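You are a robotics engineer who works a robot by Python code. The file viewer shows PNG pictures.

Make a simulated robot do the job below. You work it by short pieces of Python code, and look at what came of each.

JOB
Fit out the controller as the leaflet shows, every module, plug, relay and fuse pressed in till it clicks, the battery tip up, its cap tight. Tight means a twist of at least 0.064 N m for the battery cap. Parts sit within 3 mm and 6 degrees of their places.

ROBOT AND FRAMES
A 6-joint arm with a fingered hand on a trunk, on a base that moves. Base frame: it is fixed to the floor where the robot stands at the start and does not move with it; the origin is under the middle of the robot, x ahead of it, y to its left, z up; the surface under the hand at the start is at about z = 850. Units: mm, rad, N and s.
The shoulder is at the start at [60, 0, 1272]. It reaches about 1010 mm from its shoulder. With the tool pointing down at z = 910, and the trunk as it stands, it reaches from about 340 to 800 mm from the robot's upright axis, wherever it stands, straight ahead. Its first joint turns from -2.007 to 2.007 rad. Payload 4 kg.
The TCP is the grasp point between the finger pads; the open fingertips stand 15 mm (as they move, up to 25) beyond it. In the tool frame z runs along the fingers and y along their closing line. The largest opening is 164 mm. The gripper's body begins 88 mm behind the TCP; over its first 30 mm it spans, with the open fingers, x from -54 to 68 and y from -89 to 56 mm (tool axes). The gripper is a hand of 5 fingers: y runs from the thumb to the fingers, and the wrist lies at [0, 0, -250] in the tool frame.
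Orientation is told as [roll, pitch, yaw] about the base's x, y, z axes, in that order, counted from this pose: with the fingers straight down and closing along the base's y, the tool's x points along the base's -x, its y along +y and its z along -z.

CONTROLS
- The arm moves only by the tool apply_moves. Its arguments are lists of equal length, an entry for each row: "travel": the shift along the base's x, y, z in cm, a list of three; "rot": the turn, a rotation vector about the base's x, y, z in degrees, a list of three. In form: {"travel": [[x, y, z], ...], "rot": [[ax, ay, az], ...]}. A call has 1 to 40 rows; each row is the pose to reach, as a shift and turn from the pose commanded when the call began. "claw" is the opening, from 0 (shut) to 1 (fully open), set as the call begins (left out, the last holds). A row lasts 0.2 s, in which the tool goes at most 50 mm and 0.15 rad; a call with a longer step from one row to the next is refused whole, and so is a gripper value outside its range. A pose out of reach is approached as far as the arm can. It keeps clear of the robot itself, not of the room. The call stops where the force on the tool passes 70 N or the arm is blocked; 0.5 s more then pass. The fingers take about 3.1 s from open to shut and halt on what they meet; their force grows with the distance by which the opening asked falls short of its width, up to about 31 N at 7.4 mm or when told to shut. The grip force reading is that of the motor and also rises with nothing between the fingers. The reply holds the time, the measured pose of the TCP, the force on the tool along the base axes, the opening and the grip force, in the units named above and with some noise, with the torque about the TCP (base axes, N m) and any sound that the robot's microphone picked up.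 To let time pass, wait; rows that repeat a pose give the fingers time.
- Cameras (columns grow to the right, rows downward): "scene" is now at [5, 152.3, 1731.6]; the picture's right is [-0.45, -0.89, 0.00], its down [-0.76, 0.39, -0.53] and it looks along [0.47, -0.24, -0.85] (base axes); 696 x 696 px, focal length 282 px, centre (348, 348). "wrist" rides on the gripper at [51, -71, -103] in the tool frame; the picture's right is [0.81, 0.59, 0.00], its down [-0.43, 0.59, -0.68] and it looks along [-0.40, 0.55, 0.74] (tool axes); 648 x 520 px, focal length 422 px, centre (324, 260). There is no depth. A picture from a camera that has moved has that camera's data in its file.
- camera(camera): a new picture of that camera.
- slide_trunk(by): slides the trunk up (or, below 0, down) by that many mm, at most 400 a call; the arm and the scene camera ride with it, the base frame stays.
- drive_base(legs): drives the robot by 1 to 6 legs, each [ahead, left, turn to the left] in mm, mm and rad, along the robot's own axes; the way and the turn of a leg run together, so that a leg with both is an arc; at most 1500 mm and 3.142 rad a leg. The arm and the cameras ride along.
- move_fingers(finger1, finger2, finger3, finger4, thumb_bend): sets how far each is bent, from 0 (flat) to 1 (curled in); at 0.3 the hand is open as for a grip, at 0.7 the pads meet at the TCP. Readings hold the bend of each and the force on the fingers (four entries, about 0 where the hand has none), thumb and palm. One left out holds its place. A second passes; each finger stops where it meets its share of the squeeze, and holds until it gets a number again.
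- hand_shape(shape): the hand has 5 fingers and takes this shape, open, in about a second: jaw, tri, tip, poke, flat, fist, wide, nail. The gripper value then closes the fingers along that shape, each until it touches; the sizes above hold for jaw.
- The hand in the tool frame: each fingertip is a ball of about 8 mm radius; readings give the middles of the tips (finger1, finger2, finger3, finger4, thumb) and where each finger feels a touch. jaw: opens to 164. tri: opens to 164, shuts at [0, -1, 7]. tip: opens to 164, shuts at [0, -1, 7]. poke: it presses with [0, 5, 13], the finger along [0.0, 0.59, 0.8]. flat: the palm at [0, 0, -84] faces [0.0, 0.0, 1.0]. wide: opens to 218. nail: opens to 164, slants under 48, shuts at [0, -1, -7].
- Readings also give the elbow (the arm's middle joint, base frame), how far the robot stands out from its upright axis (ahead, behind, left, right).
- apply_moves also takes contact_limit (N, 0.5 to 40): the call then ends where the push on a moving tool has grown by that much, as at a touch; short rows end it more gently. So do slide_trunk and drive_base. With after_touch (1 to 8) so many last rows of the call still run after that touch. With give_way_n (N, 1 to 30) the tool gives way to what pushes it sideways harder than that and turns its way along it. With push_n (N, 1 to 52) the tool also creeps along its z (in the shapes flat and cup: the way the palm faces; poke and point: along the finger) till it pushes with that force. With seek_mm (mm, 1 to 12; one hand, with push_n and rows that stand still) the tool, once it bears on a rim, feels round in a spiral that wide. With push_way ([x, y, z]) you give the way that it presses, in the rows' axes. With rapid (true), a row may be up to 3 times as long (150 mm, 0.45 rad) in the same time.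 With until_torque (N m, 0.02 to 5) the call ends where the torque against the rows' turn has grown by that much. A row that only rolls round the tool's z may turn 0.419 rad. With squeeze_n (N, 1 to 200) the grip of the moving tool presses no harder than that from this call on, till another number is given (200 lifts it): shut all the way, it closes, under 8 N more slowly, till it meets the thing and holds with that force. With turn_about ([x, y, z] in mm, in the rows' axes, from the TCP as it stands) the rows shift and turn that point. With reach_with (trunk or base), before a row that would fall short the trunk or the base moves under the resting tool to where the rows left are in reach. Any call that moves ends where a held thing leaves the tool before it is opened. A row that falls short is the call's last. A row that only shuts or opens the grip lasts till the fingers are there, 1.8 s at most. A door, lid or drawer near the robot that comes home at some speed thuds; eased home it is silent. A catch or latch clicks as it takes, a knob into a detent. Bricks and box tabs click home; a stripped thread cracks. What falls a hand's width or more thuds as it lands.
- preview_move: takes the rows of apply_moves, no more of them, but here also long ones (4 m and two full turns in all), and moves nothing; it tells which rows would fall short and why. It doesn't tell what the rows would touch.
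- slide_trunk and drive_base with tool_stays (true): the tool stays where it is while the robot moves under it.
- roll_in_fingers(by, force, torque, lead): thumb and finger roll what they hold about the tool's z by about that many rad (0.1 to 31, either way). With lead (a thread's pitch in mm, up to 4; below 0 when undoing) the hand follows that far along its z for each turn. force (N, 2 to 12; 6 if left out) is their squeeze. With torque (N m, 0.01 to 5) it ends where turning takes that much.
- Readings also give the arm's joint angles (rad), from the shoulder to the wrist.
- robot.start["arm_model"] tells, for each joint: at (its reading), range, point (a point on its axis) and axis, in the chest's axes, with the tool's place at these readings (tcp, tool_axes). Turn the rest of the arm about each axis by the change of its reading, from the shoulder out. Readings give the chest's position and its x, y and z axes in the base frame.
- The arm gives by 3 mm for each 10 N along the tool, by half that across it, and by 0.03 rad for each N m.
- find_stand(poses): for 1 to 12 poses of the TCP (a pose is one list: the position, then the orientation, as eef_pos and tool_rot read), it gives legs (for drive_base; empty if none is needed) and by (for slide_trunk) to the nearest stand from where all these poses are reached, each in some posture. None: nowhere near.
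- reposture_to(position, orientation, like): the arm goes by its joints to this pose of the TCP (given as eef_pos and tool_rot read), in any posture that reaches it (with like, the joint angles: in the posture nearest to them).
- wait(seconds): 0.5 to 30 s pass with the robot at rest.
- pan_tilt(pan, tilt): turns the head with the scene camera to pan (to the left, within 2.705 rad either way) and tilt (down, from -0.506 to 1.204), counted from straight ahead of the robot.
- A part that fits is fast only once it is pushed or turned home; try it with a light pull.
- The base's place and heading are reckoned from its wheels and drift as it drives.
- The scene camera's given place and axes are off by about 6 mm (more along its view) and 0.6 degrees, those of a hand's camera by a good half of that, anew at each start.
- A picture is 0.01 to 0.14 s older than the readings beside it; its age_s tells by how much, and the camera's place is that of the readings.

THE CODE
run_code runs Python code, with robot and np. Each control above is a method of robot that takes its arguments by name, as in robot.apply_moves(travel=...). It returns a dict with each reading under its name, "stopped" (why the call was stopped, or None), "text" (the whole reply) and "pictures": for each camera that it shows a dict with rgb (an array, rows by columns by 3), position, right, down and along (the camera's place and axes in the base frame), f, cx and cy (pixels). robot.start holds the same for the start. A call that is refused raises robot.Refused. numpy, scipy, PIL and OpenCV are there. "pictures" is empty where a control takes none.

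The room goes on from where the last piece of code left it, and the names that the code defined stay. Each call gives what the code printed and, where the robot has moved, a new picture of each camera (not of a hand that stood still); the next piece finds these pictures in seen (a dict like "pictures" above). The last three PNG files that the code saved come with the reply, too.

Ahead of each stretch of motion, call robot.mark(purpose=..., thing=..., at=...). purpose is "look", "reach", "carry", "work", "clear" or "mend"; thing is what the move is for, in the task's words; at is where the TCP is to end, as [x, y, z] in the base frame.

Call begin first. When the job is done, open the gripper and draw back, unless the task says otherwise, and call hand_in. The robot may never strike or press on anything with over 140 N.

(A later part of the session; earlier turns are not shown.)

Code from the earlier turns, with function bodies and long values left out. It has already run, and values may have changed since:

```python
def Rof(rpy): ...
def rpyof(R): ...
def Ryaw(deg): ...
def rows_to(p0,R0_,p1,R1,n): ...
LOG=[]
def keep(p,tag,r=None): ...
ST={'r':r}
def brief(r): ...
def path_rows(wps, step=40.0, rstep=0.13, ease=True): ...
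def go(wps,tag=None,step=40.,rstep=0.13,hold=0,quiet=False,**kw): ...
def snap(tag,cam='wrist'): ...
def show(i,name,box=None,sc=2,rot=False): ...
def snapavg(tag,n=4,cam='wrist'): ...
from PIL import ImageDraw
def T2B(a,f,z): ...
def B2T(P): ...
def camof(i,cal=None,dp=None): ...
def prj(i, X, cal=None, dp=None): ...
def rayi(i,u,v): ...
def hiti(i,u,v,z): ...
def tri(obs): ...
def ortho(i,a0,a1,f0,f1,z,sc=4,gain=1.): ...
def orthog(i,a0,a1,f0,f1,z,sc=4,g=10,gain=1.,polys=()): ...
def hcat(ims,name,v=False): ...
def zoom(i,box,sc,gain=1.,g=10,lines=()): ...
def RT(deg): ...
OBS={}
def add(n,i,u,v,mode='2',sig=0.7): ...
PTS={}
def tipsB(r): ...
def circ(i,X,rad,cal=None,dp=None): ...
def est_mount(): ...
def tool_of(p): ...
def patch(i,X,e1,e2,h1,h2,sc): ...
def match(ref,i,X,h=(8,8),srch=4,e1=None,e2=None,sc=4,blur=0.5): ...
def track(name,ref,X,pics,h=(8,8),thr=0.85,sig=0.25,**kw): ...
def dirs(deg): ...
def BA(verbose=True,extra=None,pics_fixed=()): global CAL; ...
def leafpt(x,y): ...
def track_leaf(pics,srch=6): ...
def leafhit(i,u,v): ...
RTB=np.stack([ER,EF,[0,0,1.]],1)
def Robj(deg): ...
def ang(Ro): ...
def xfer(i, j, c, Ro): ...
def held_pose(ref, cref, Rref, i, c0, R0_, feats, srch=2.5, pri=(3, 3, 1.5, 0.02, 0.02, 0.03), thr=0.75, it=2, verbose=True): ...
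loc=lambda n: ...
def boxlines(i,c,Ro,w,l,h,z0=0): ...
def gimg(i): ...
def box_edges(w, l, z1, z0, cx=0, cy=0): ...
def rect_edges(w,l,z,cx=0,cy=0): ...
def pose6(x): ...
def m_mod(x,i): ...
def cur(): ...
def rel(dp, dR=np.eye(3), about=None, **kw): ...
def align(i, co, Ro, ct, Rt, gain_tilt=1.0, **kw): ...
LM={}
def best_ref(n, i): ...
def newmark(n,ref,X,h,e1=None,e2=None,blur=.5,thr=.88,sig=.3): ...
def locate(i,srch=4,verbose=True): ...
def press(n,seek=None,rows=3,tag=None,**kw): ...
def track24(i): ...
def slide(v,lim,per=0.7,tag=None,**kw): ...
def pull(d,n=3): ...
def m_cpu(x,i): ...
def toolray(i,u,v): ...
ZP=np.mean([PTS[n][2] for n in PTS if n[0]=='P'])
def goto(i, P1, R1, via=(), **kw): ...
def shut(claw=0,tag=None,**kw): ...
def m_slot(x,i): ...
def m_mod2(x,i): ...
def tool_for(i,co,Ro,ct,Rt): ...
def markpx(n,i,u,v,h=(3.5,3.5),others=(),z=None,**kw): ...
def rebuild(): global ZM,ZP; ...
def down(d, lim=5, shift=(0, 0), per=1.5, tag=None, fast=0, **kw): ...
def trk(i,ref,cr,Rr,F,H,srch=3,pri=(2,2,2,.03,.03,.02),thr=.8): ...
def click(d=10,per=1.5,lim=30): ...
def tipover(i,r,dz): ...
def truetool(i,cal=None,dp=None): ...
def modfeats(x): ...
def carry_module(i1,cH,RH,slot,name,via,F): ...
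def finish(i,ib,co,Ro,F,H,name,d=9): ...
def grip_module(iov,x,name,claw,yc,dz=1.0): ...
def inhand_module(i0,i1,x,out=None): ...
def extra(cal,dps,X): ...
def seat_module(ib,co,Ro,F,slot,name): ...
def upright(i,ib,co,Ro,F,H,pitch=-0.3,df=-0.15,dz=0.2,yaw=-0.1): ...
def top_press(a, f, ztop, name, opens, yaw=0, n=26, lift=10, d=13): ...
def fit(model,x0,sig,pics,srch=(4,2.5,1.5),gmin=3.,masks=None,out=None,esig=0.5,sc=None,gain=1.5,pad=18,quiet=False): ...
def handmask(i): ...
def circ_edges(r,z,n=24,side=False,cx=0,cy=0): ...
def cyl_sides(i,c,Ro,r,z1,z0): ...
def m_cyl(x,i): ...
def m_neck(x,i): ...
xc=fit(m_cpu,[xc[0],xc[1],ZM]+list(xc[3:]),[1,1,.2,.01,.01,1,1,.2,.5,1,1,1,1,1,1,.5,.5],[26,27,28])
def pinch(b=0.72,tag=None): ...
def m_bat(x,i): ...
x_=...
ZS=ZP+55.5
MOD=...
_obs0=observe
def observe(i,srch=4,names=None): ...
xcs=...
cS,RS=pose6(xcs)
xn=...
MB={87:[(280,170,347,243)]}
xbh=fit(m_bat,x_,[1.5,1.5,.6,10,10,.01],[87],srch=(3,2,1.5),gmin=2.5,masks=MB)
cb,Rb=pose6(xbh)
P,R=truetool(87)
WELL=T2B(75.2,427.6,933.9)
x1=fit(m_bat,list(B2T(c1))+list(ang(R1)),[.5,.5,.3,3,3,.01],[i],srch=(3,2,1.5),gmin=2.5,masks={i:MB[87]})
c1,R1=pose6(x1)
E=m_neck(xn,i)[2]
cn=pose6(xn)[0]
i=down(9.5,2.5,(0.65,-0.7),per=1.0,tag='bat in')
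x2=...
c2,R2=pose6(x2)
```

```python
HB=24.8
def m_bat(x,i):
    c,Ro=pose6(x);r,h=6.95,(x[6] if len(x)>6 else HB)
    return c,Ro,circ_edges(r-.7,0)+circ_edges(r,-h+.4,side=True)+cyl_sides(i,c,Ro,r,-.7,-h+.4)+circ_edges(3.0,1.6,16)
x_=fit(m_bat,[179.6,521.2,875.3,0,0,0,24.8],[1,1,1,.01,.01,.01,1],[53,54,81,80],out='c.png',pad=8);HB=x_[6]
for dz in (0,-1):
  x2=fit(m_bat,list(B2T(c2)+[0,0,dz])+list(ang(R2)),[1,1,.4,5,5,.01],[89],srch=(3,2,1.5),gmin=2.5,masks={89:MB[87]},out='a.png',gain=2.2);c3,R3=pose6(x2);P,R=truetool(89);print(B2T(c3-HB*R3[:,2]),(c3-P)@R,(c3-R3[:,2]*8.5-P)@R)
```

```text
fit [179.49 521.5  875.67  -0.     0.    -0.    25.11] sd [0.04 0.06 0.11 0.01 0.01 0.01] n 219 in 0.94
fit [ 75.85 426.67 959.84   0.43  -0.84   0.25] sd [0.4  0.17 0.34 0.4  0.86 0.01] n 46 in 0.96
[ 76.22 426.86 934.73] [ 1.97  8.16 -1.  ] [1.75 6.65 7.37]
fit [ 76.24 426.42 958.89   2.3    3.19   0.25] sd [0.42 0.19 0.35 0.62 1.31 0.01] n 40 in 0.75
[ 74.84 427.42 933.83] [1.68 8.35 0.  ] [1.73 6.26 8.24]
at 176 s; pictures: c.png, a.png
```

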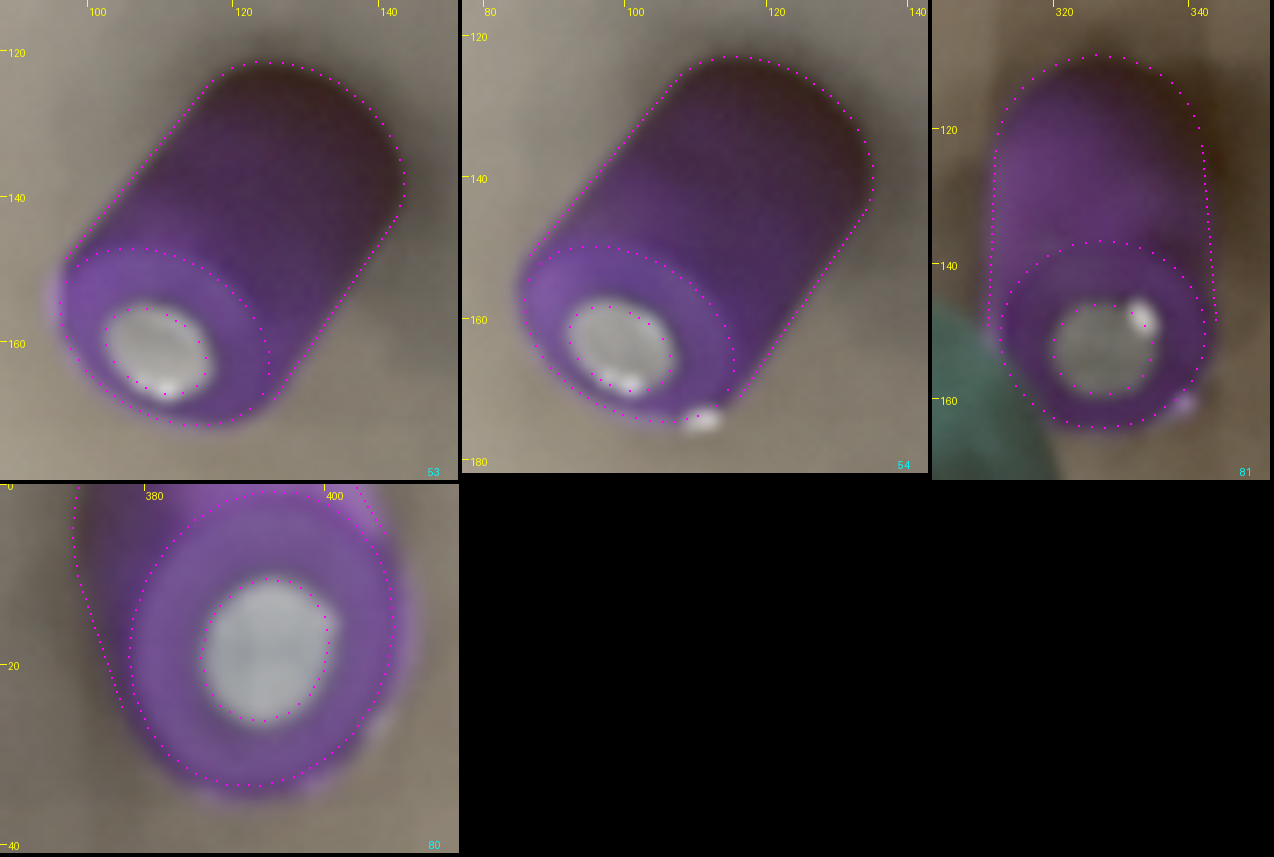

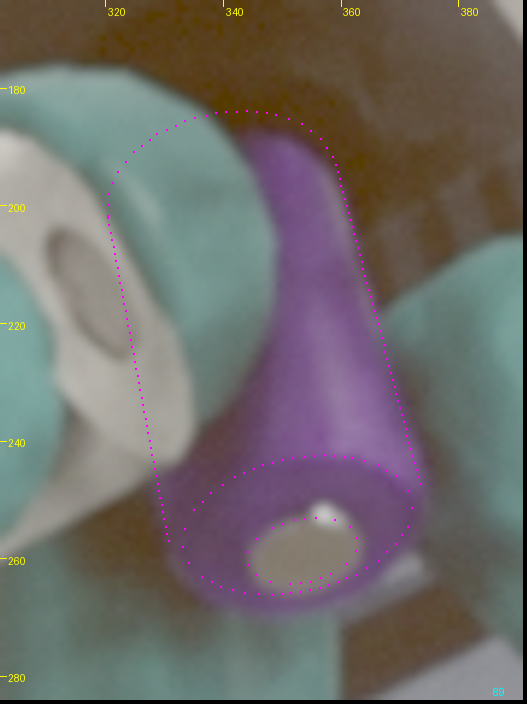

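```python
import inspect
show(89,'a.png',sc=2)
```

```text
at 176 s; pictures: a.png
```

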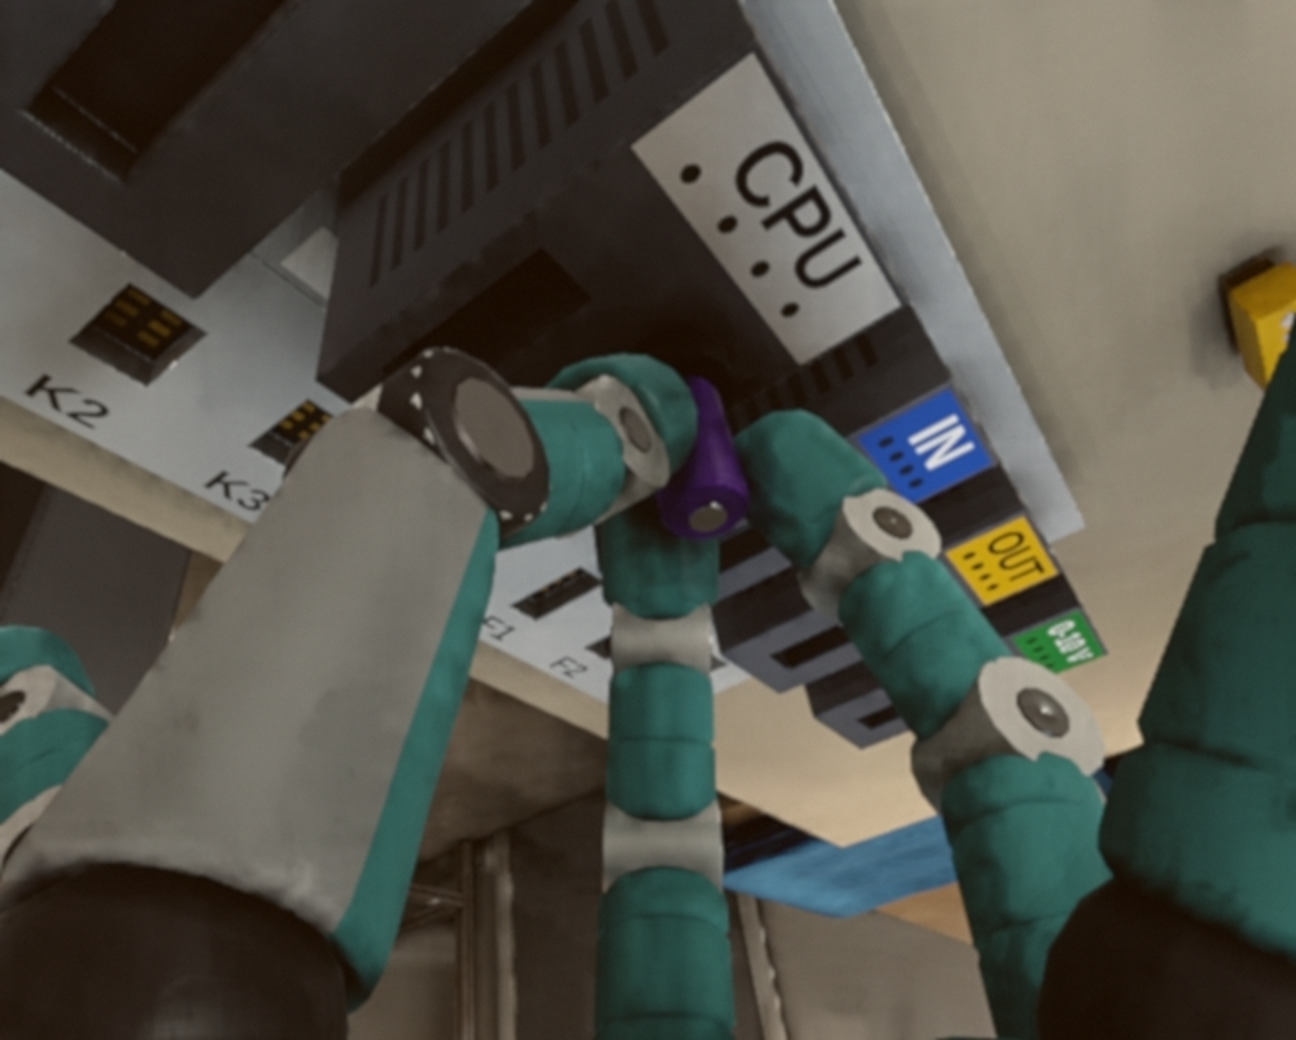

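```python
print(ST['r']['text'])
WELL=(75.2,427.6)
ims=[]
for i in (87,88,89):
    L=[[prj(i,T2B(WELL[0]+r*np.cos(t),WELL[1]+r*np.sin(t),933.9)) for t in np.linspace(0,2*np.pi,30)] for r in (7.7,9.75)]
    ims.append(hcat([zoom(i,(300,140,400,280),4.5,gain=2.6),zoom(i,(300,140,400,280),4.5,gain=2.6,lines=L)],None,v=True))
hcat(ims,'a.png')
print([(k,LOG[k].get('tag')) for k in range(76,90)])
```

```text
t: 175.7
eef_pos: [377.4, -204.2, 956.9]
tool_rot: [0.194, 0.033, 2.807]
contact_force: [0.3, -0.5, 0.6]
ft_torque: [0.03, -0.01, -0.02]
grip_width: 103.5
grasp_force: 7.8
shape: fingers
bend: [0.0, 0.63, 0.65, 0.0, 0.71]
finger forces: [0.1, 5.1, 4.6, 0.1, 5.9, 0.0]
fingertips: [[113.3, -36.7, -11.2], [12.2, 15.0, 9.3], [-9.7, 12.0, 9.1], [-111.0, -36.9, -10.5], [-0.1, -5.6, 5.7]]
touch: [-, [7.1, 10.9, 8.3], [-3.3, 10.1, 8.4], -, [0.2, -1.0, 6.7]]
joint angles: [0.26, 0.539, 0.0, 2.175, -0.463, 0.45, 2.068]
elbow: [190.2, -101.7, 1552.5]
joints allow a turn about the tool's z of: [0.873, -5.061]
trunk travel left (down, up): [-800.0, 190.0]
robot x, y, heading: [-81.2, -47.9, -0.002]
stands out: [588.0, 344.0, 316.0, 316.0]
chest position: [-78.1, -48.7, 1273.3]
chest axes: [[1.0, -0.0001, -0.0013], [0.0001, 1.0, -0.0004], [0.0013, 0.0004, 1.0]]
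head pan, tilt: [-0.471, 1.018]
stopped in row 4: the force on the tool changed by as much as was asked; the commanded pose now lies on the row's line, as far along as the tool got
[(76, '0-10 V module high'), (77, '0-10 V module low'), (78, '010 in'), (79, '0-10 V module seated'), (80, 'to battery a'), (81, 'over battery'), (82, 'bat mid'), (83, 'bat down'), (84, 'bat held'), (85, 'bat held2'), (86, 'bat carry'), (87, 'bat over'), (88, 'bat low'), (89, 'bat in')]
at 176 s; pictures: a.png
```

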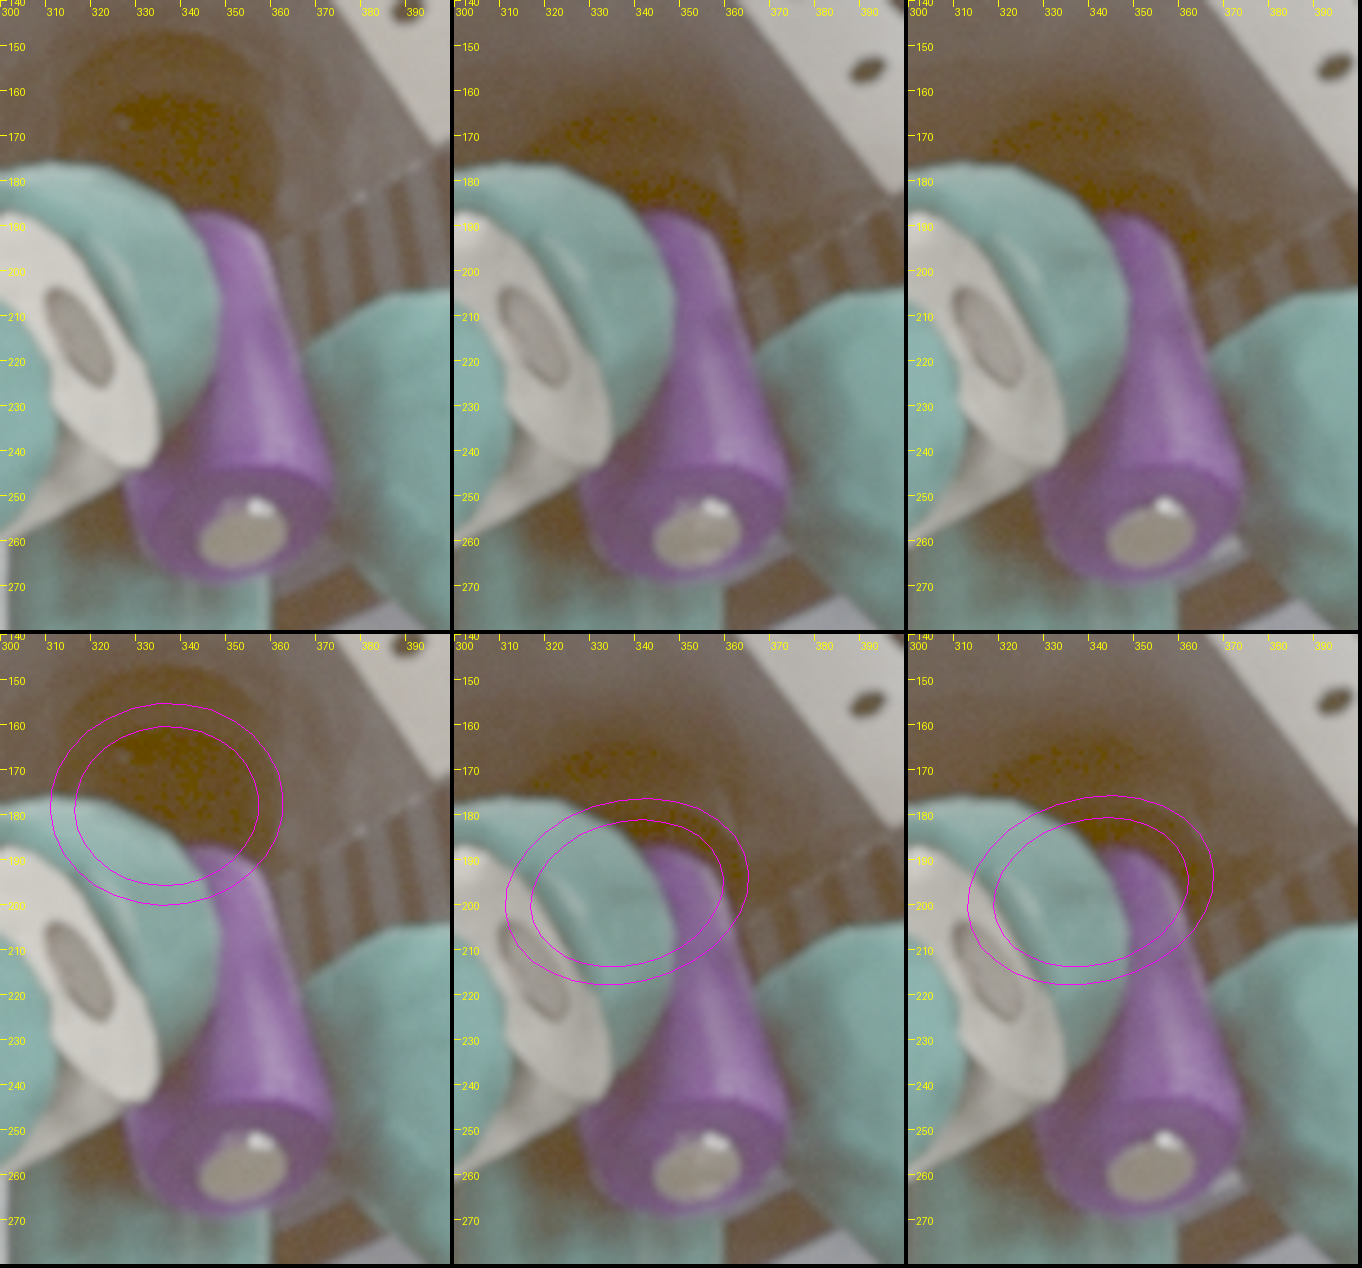

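```python
o=B2T(camof(89)[0]);print(o-[75.2,427.6,934])
robot.mark(purpose='carry',thing='battery',at=[377,-203,950])
sh=T2B(-1.25,0.9,0)
zs=[0.4,0.4,-1,-2.5,-4,-5.5,-6.8]
r=robot.apply_moves(travel=[[float(sh[0]/10),float(sh[1]/10),z/10] for z in zs],rot=[[0,0,0]]*len(zs),contact_limit=3);ST['r']=r;brief(r)
i=snap('bat in2');locate(i)
L=[[prj(i,T2B(WELL[0]+r*np.cos(t),WELL[1]+r*np.sin(t),933.9)) for t in np.linspace(0,2*np.pi,30)] for r in (7.7,9.75)]
hcat([zoom(i,(290,140,400,290),6,gain=2.6),zoom(i,(290,140,400,290),6,gain=2.6,lines=L)],'a.png')
```

```text
[-94.42  40.77 109.12]
t: 177.4 | eef_pos: [379.1, -203.1, 950.2] | tool_rot: [0.194, 0.031, 2.807] | contact_force: [-0.1, 0.2, -0.4] | ft_torque: [0.03, -0.01, -0.01] | grip_width: 103.5 | grasp_force: 7.7 | bend: [0.0, 0.63, 0.65, 0.0, 0.71] | finger forces: [0.0, 5.1, 4.5, 0.0, 5.8, 0.0] | fingertips: [[113.3, -36.7, -11.2], [12.2, 15.0, 9.3], [-9.7, 12.0, 9.1], [-111.0, -36.9, -10.5], [-0.1, -5.6, 5.7]] | touch: [-, [7.0, 11.4, 8.9], [-4.1, 9.8, 9.2], -, [0.9, -0.1, 7.0]] | joints allow a turn about the tool's z of: [0.873, -5.061]
pic 90 bat in2
located 90 marks 13 plate 13 med 0.44 max 5.47 [-0.94 -0.85  0.48] [ 0.44 -1.13 -1.9 ]
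at 177 s; pictures: scene, wrist, a.png
```

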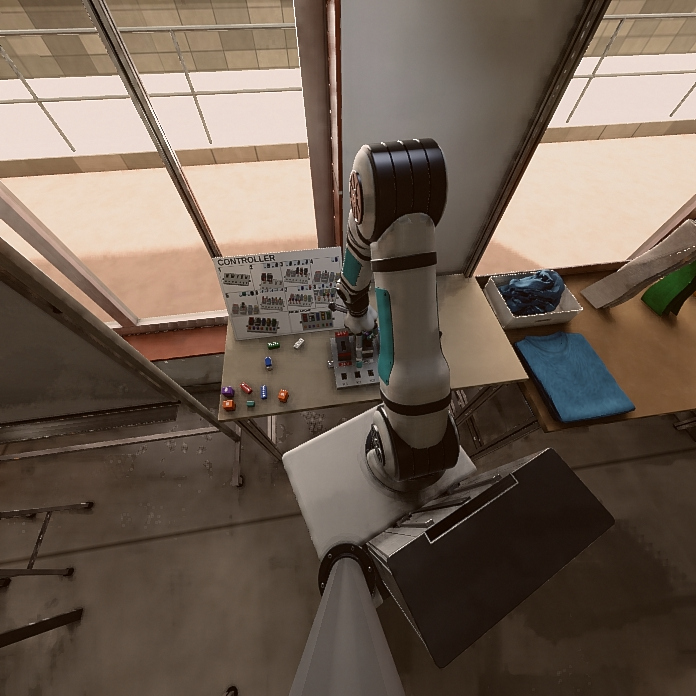

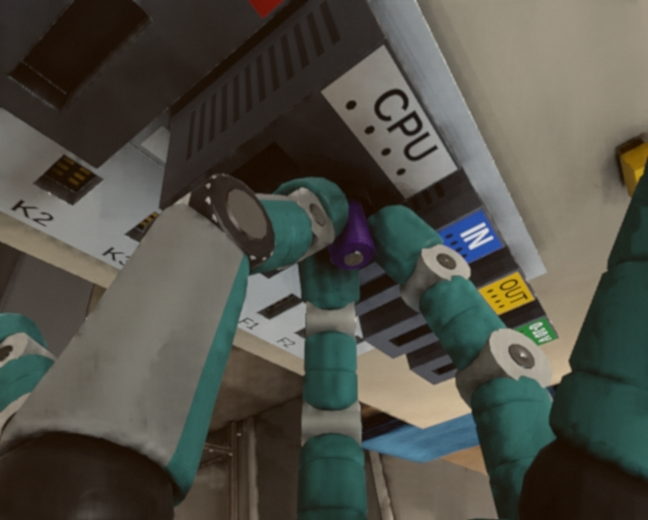

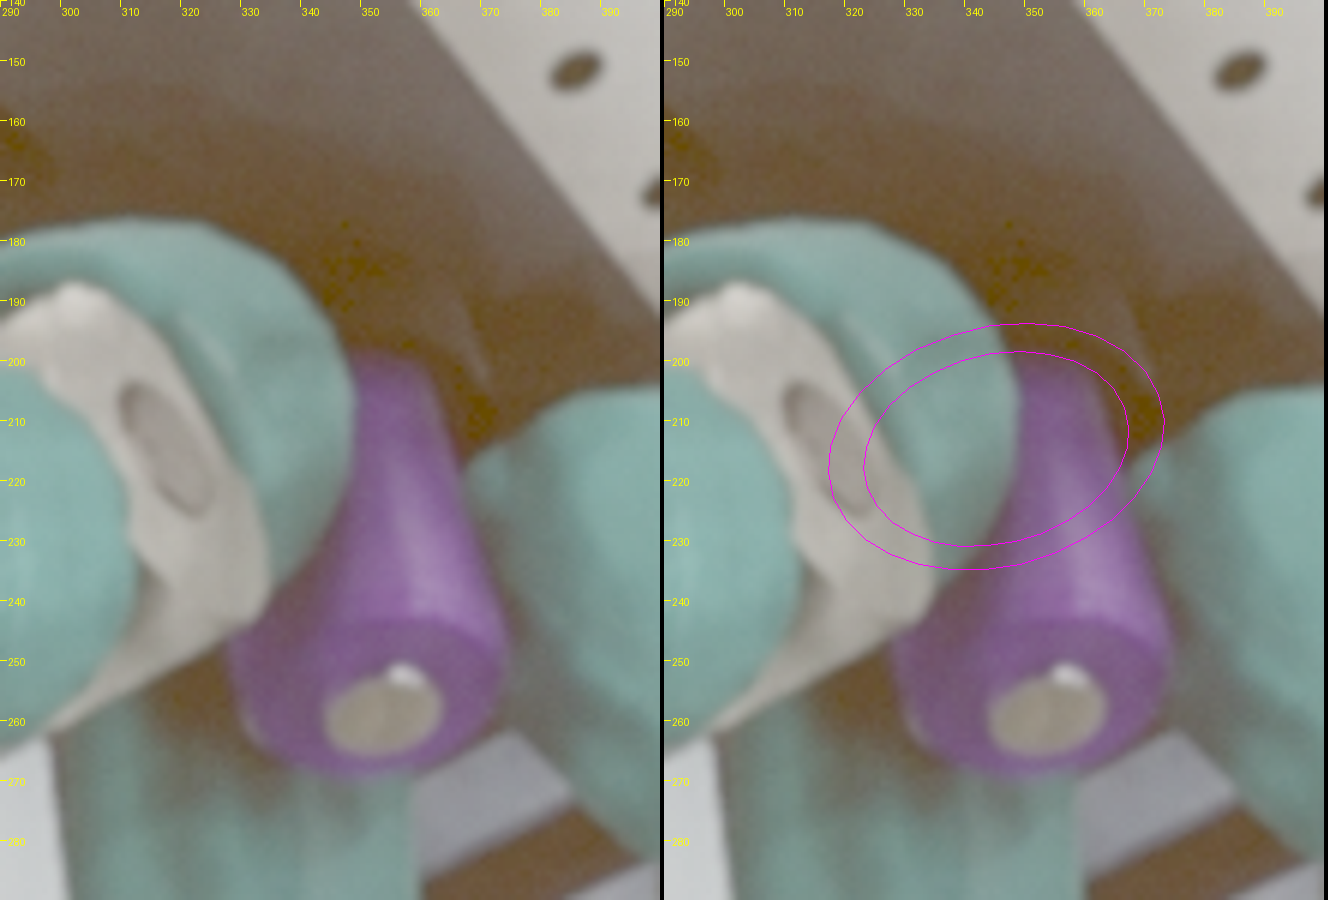

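```python
down(2.2,lim=2.5,per=1.1)
robot.mark(purpose='clear',thing='battery',at=[379,-203,948])
r=robot.move_fingers(finger2=.60,finger3=.615,thumb_bend=.645);ST['r']=r;brief(r)
i=snap('bat let go');locate(i)
L=[[prj(i,T2B(WELL[0]+r*np.cos(t),WELL[1]+r*np.sin(t),933.9)) for t in np.linspace(0,2*np.pi,30)] for r in (7.7,9.75)]
hcat([zoom(i,(290,140,400,290),6,gain=2.6),zoom(i,(290,140,400,290),6,gain=2.6,lines=L)],'a.png')
```

```text
t: 178.2 | eef_pos: [379.0, -203.6, 947.3] | tool_rot: [0.194, 0.033, 2.807] | contact_force: [-0.2, 0.3, -0.3] | ft_torque: [0.0, 0.01, 0.01] | grip_width: 103.5 | grasp_force: 7.6 | bend: [0.0, 0.63, 0.65, 0.0, 0.71] | finger forces: [0.0, 4.9, 4.6, 0.1, 5.9, 0.0] | fingertips: [[113.3, -36.7, -11.2], [12.2, 15.0, 9.3], [-9.7, 12.0, 9.1], [-111.0, -36.9, -10.5], [-0.1, -5.6, 5.7]] | touch: [-, [7.1, 11.0, 9.0], [-4.3, 10.2, 9.2], -, [1.3, -0.9, 6.8]] | joints allow a turn about the tool's z of: [0.873, -5.061]
t: 179.5 | eef_pos: [378.9, -203.6, 947.4] | tool_rot: [0.194, 0.033, 2.807] | contact_force: [-0.5, -0.4, -1.0] | mean force: [0.24, 0.01, -0.14] | ft_torque: [0.02, -0.02, 0.0] | grip_width: 101.0 | grasp_force: 0.1 | bend: [0.0, 0.6, 0.62, 0.0, 0.64] | finger forces: [0.1, 0.0, 0.1, 0.0, 0.1, 0.0] | fingertips: [[113.3, -36.7, -11.2], [15.5, 21.7, 9.7], [-14.2, 18.7, 9.6], [-111.0, -36.9, -10.5], [-0.2, -20.3, 5.1]]
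pic 91 bat let go
located 91 marks 7 plate 7 med 0.35 max 0.86 [-0.48 -0.42 -0.54] [ 1.33 -2.06  0.09]
at 179 s; pictures: scene, wrist, a.png
```

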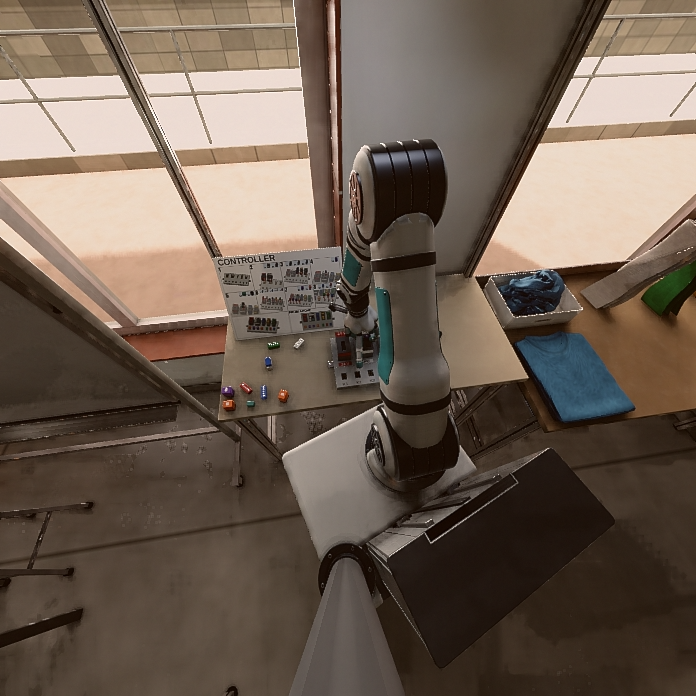

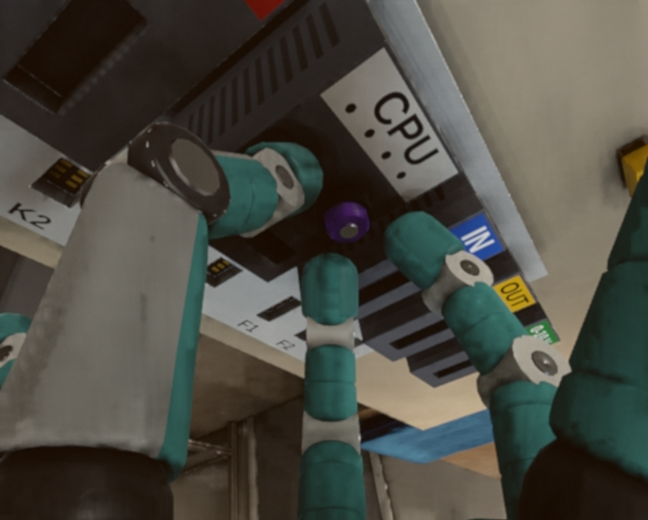

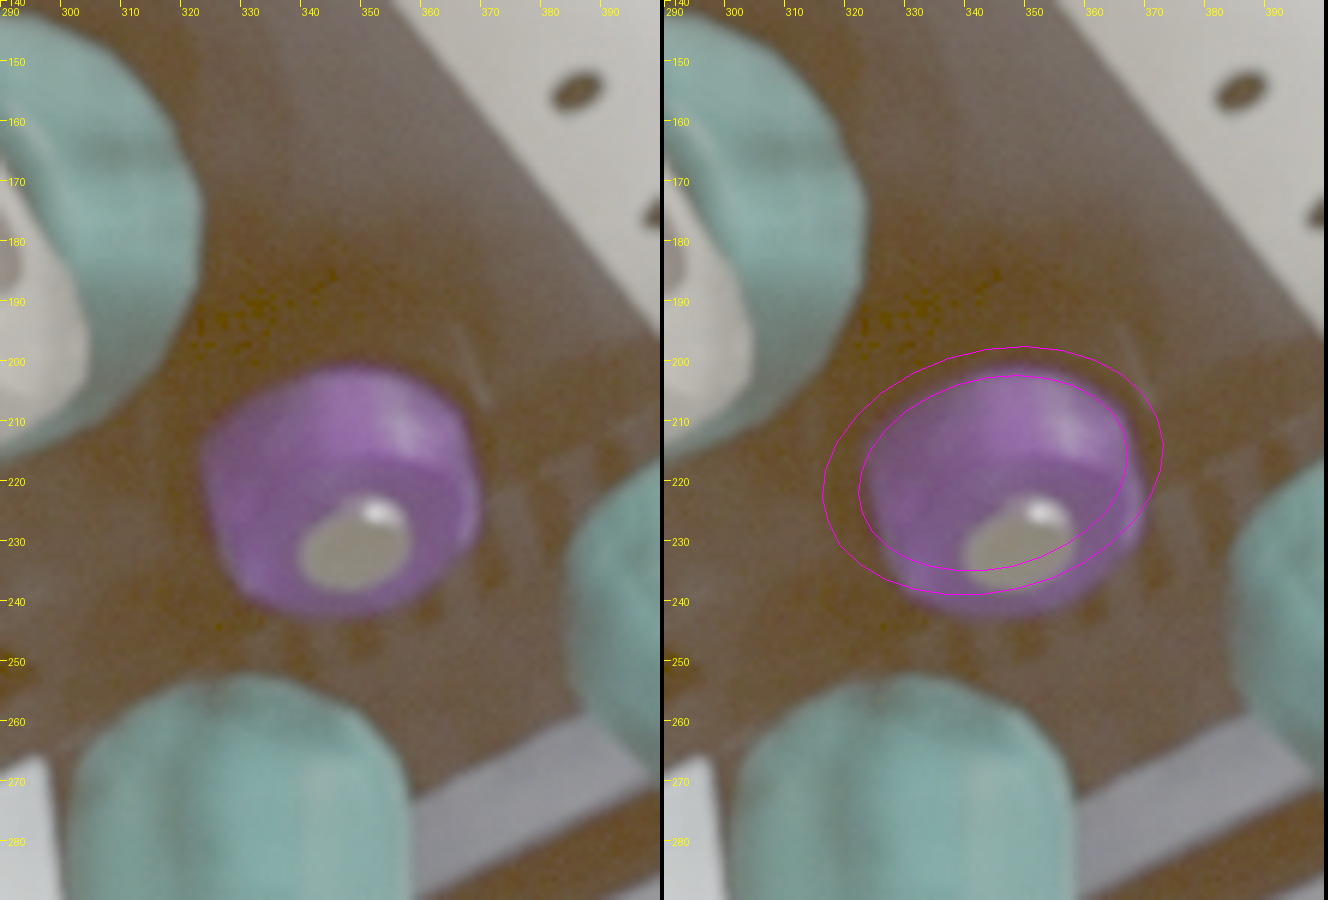

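```python
def m_battop(x,i):
    c,Ro=pose6(x);r=6.95
    return c,Ro,circ_edges(r-.7,0)+cyl_sides(i,c,Ro,r,-.7,-5)+circ_edges(3.0,1.6,16)+circ_edges(r-.1,-.7)
x=fit(m_battop,[75.2,427.6,939,0,0,0],[.4,.4,3,1,1,.01],[91],srch=(5,3,1.5),out='a.png')
print([(k,LOG[k].get('tag')) for k in range(0,45)])
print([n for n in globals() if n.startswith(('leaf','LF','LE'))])
import glob;print(glob.glob('*.png'))
```

```text
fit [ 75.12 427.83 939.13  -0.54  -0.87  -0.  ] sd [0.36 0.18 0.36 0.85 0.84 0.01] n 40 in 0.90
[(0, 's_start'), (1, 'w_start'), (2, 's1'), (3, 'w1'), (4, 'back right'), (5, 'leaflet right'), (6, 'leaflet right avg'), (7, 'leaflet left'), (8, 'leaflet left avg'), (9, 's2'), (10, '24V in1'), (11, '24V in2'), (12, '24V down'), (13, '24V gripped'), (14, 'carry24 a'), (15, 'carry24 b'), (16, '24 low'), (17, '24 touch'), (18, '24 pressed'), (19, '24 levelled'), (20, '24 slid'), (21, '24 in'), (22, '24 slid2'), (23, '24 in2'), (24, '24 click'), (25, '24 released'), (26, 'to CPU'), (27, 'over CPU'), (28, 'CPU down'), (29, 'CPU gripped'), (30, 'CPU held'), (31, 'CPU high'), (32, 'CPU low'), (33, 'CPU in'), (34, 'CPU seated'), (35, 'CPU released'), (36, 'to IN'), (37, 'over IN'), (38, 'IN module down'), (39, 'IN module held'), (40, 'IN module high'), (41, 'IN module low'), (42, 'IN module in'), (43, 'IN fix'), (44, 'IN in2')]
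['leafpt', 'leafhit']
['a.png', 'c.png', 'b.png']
at 179 s; pictures: a.png
```

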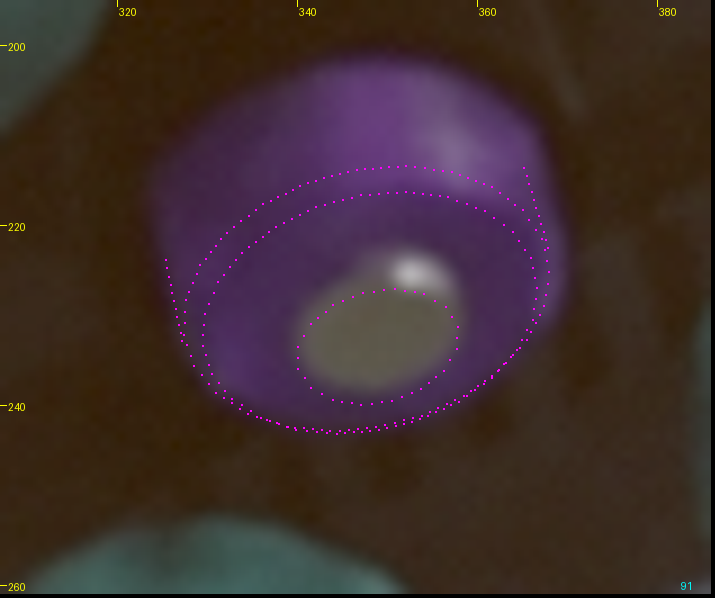

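```python
show(6,'a.png',sc=2);show(8,'b.png',sc=2)
```

```text
at 179 s; pictures: a.png, b.png
```

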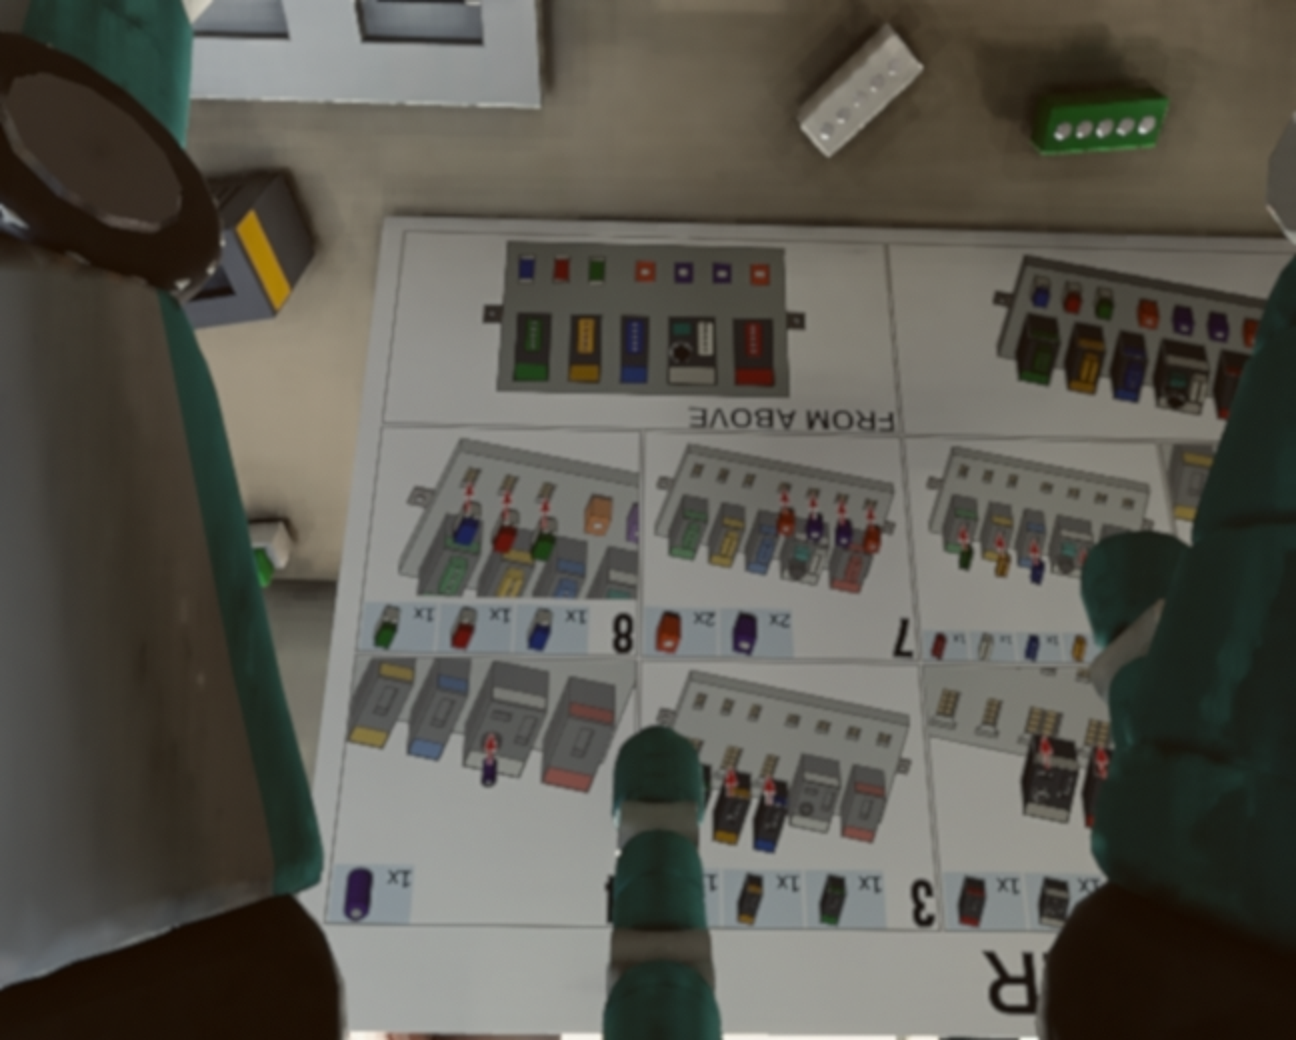

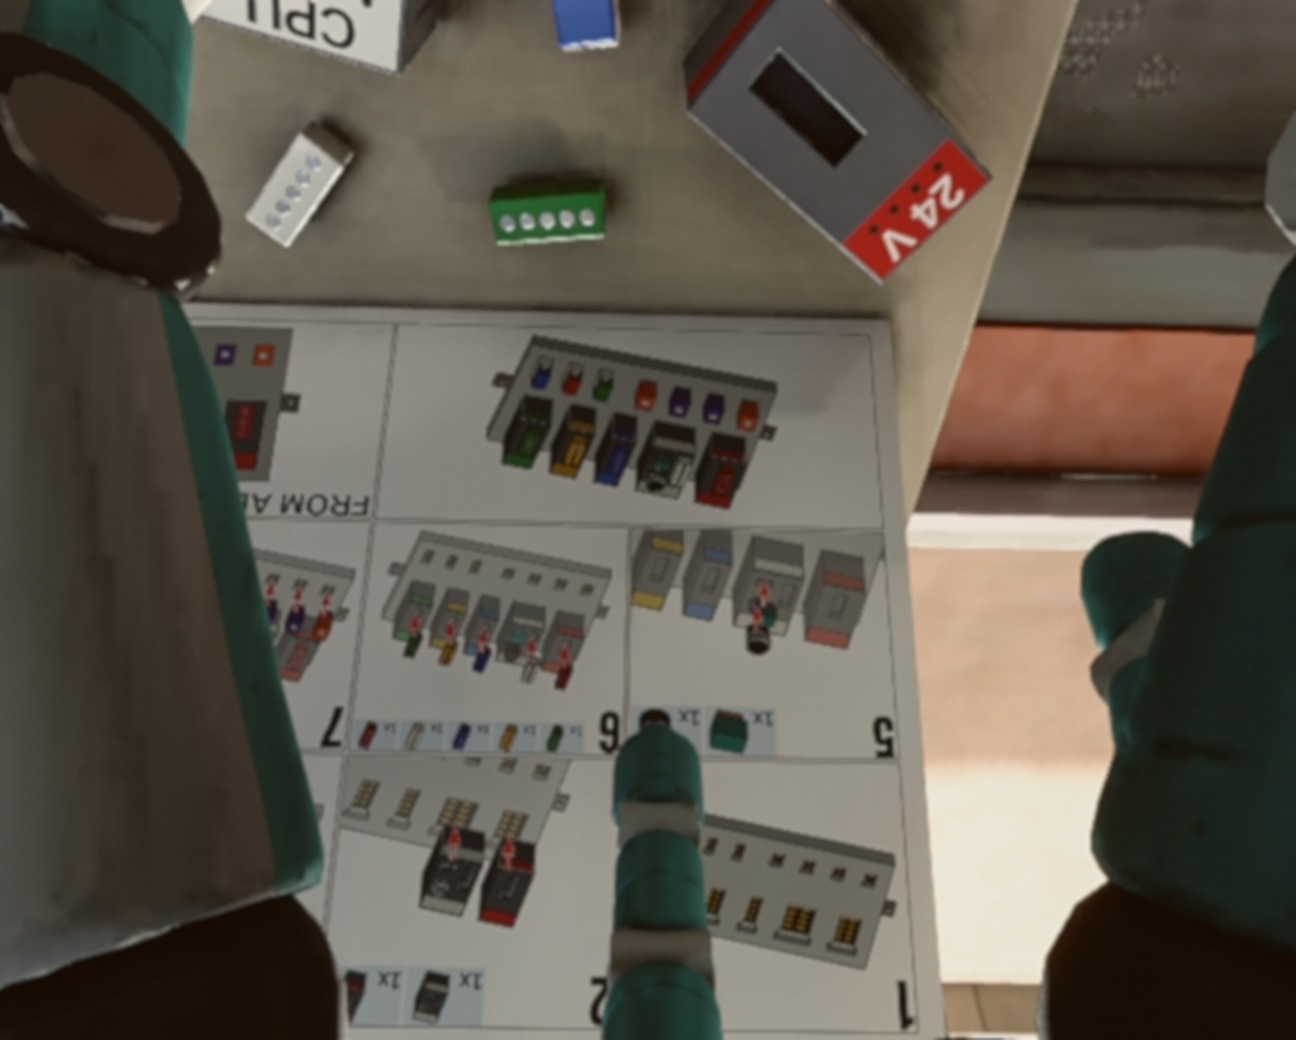

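```python
def views(a,f,z,minsep=0,pics=None):
    X=T2B(a,f,z);out=[]
    for i in (pics or range(len(LOG))):
        if LOG[i]['cx']!=324: continue
        o,Rm=camof(i)[:2];c=(X-o)@Rm
        if c[2]<20: continue
        u=prj(i,X)
        if 10<u[0]<638 and 10<u[1]<510 and abs(c[0]/c[2])<1 and abs(c[1]/c[2])<1:
            out.append((i,u,np.linalg.norm(c)))
    return out
def gallery(a,f,z,name,rad=28,pics=None,maxd=420,n=12,px=330,gain=1.4):
    V=sorted([v for v in views(a,f,z,pics=pics) if v[2]<maxd],key=lambda v:v[2])[:n];ims=[]
    for i,u,d in V:
        h=int(rad*422/d)+1;box=(int(u[0])-h,int(u[1])-h,int(u[0])+h,int(u[1])+h)
        im=zoom(i,box,px/(2*h),gain=gain,g=20);ImageDraw.Draw(im).text((px-70,px-14),'%d d%d'%(i,d),fill=(0,255,255));ims.append(im)
    hcat([hcat(ims[k:k+4],None) for k in range(0,len(ims),4)],name,v=True)
    print([v[0] for v in V])
gallery(-340,260,860,'a.png',maxd=500)
```

```text
[38, 39, 37, 14, 36]
at 179 s; pictures: a.png
```

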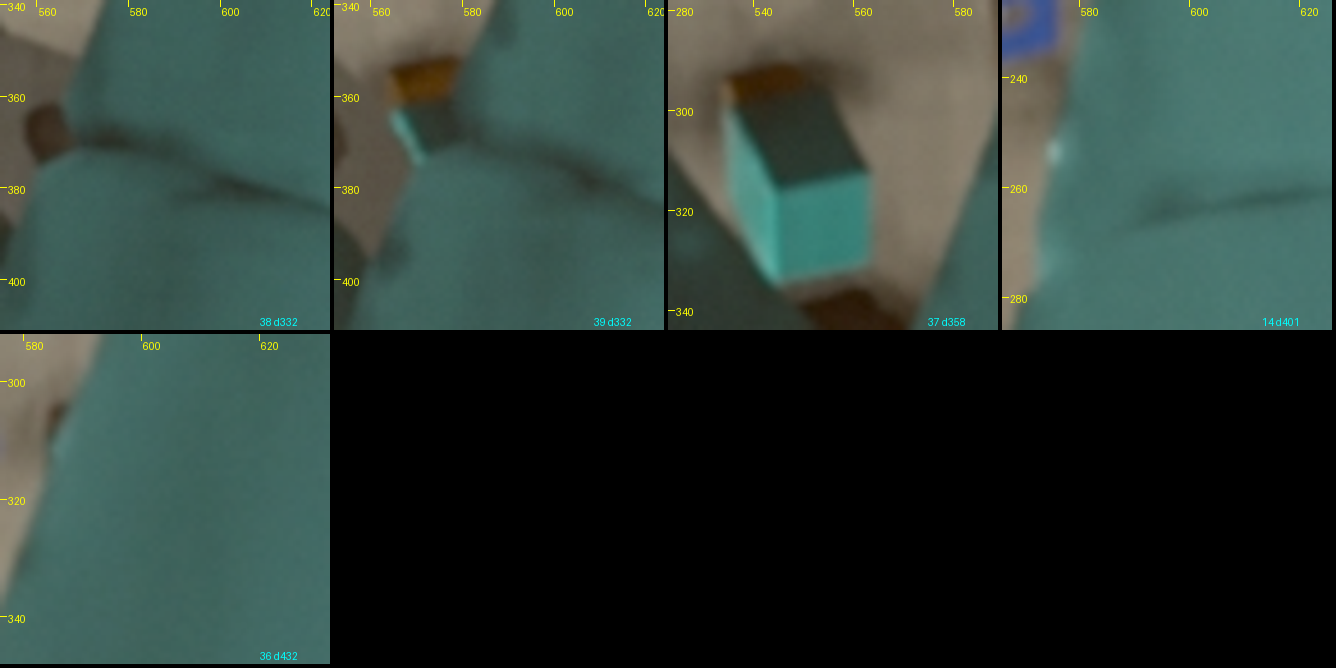

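```python
show(37,'a.png',sc=2)
hcat([zoom(8,(300,270,440,390),5,gain=1.3).rotate(180),zoom(6,(250,110,400,205),5,gain=1.3).rotate(180)],'b.png')
print(B2T(camof(37)[0]))
r=robot.camera(camera='scene');i=keep(r['pictures']['scene'],'scene',ST['r'])
zoom(i,(210,325,350,420),9,gain=1.2).save('c.png')
```

```text
[ -47.    295.63 1062.78]
at 179 s; pictures: a.png, b.png, c.png
```

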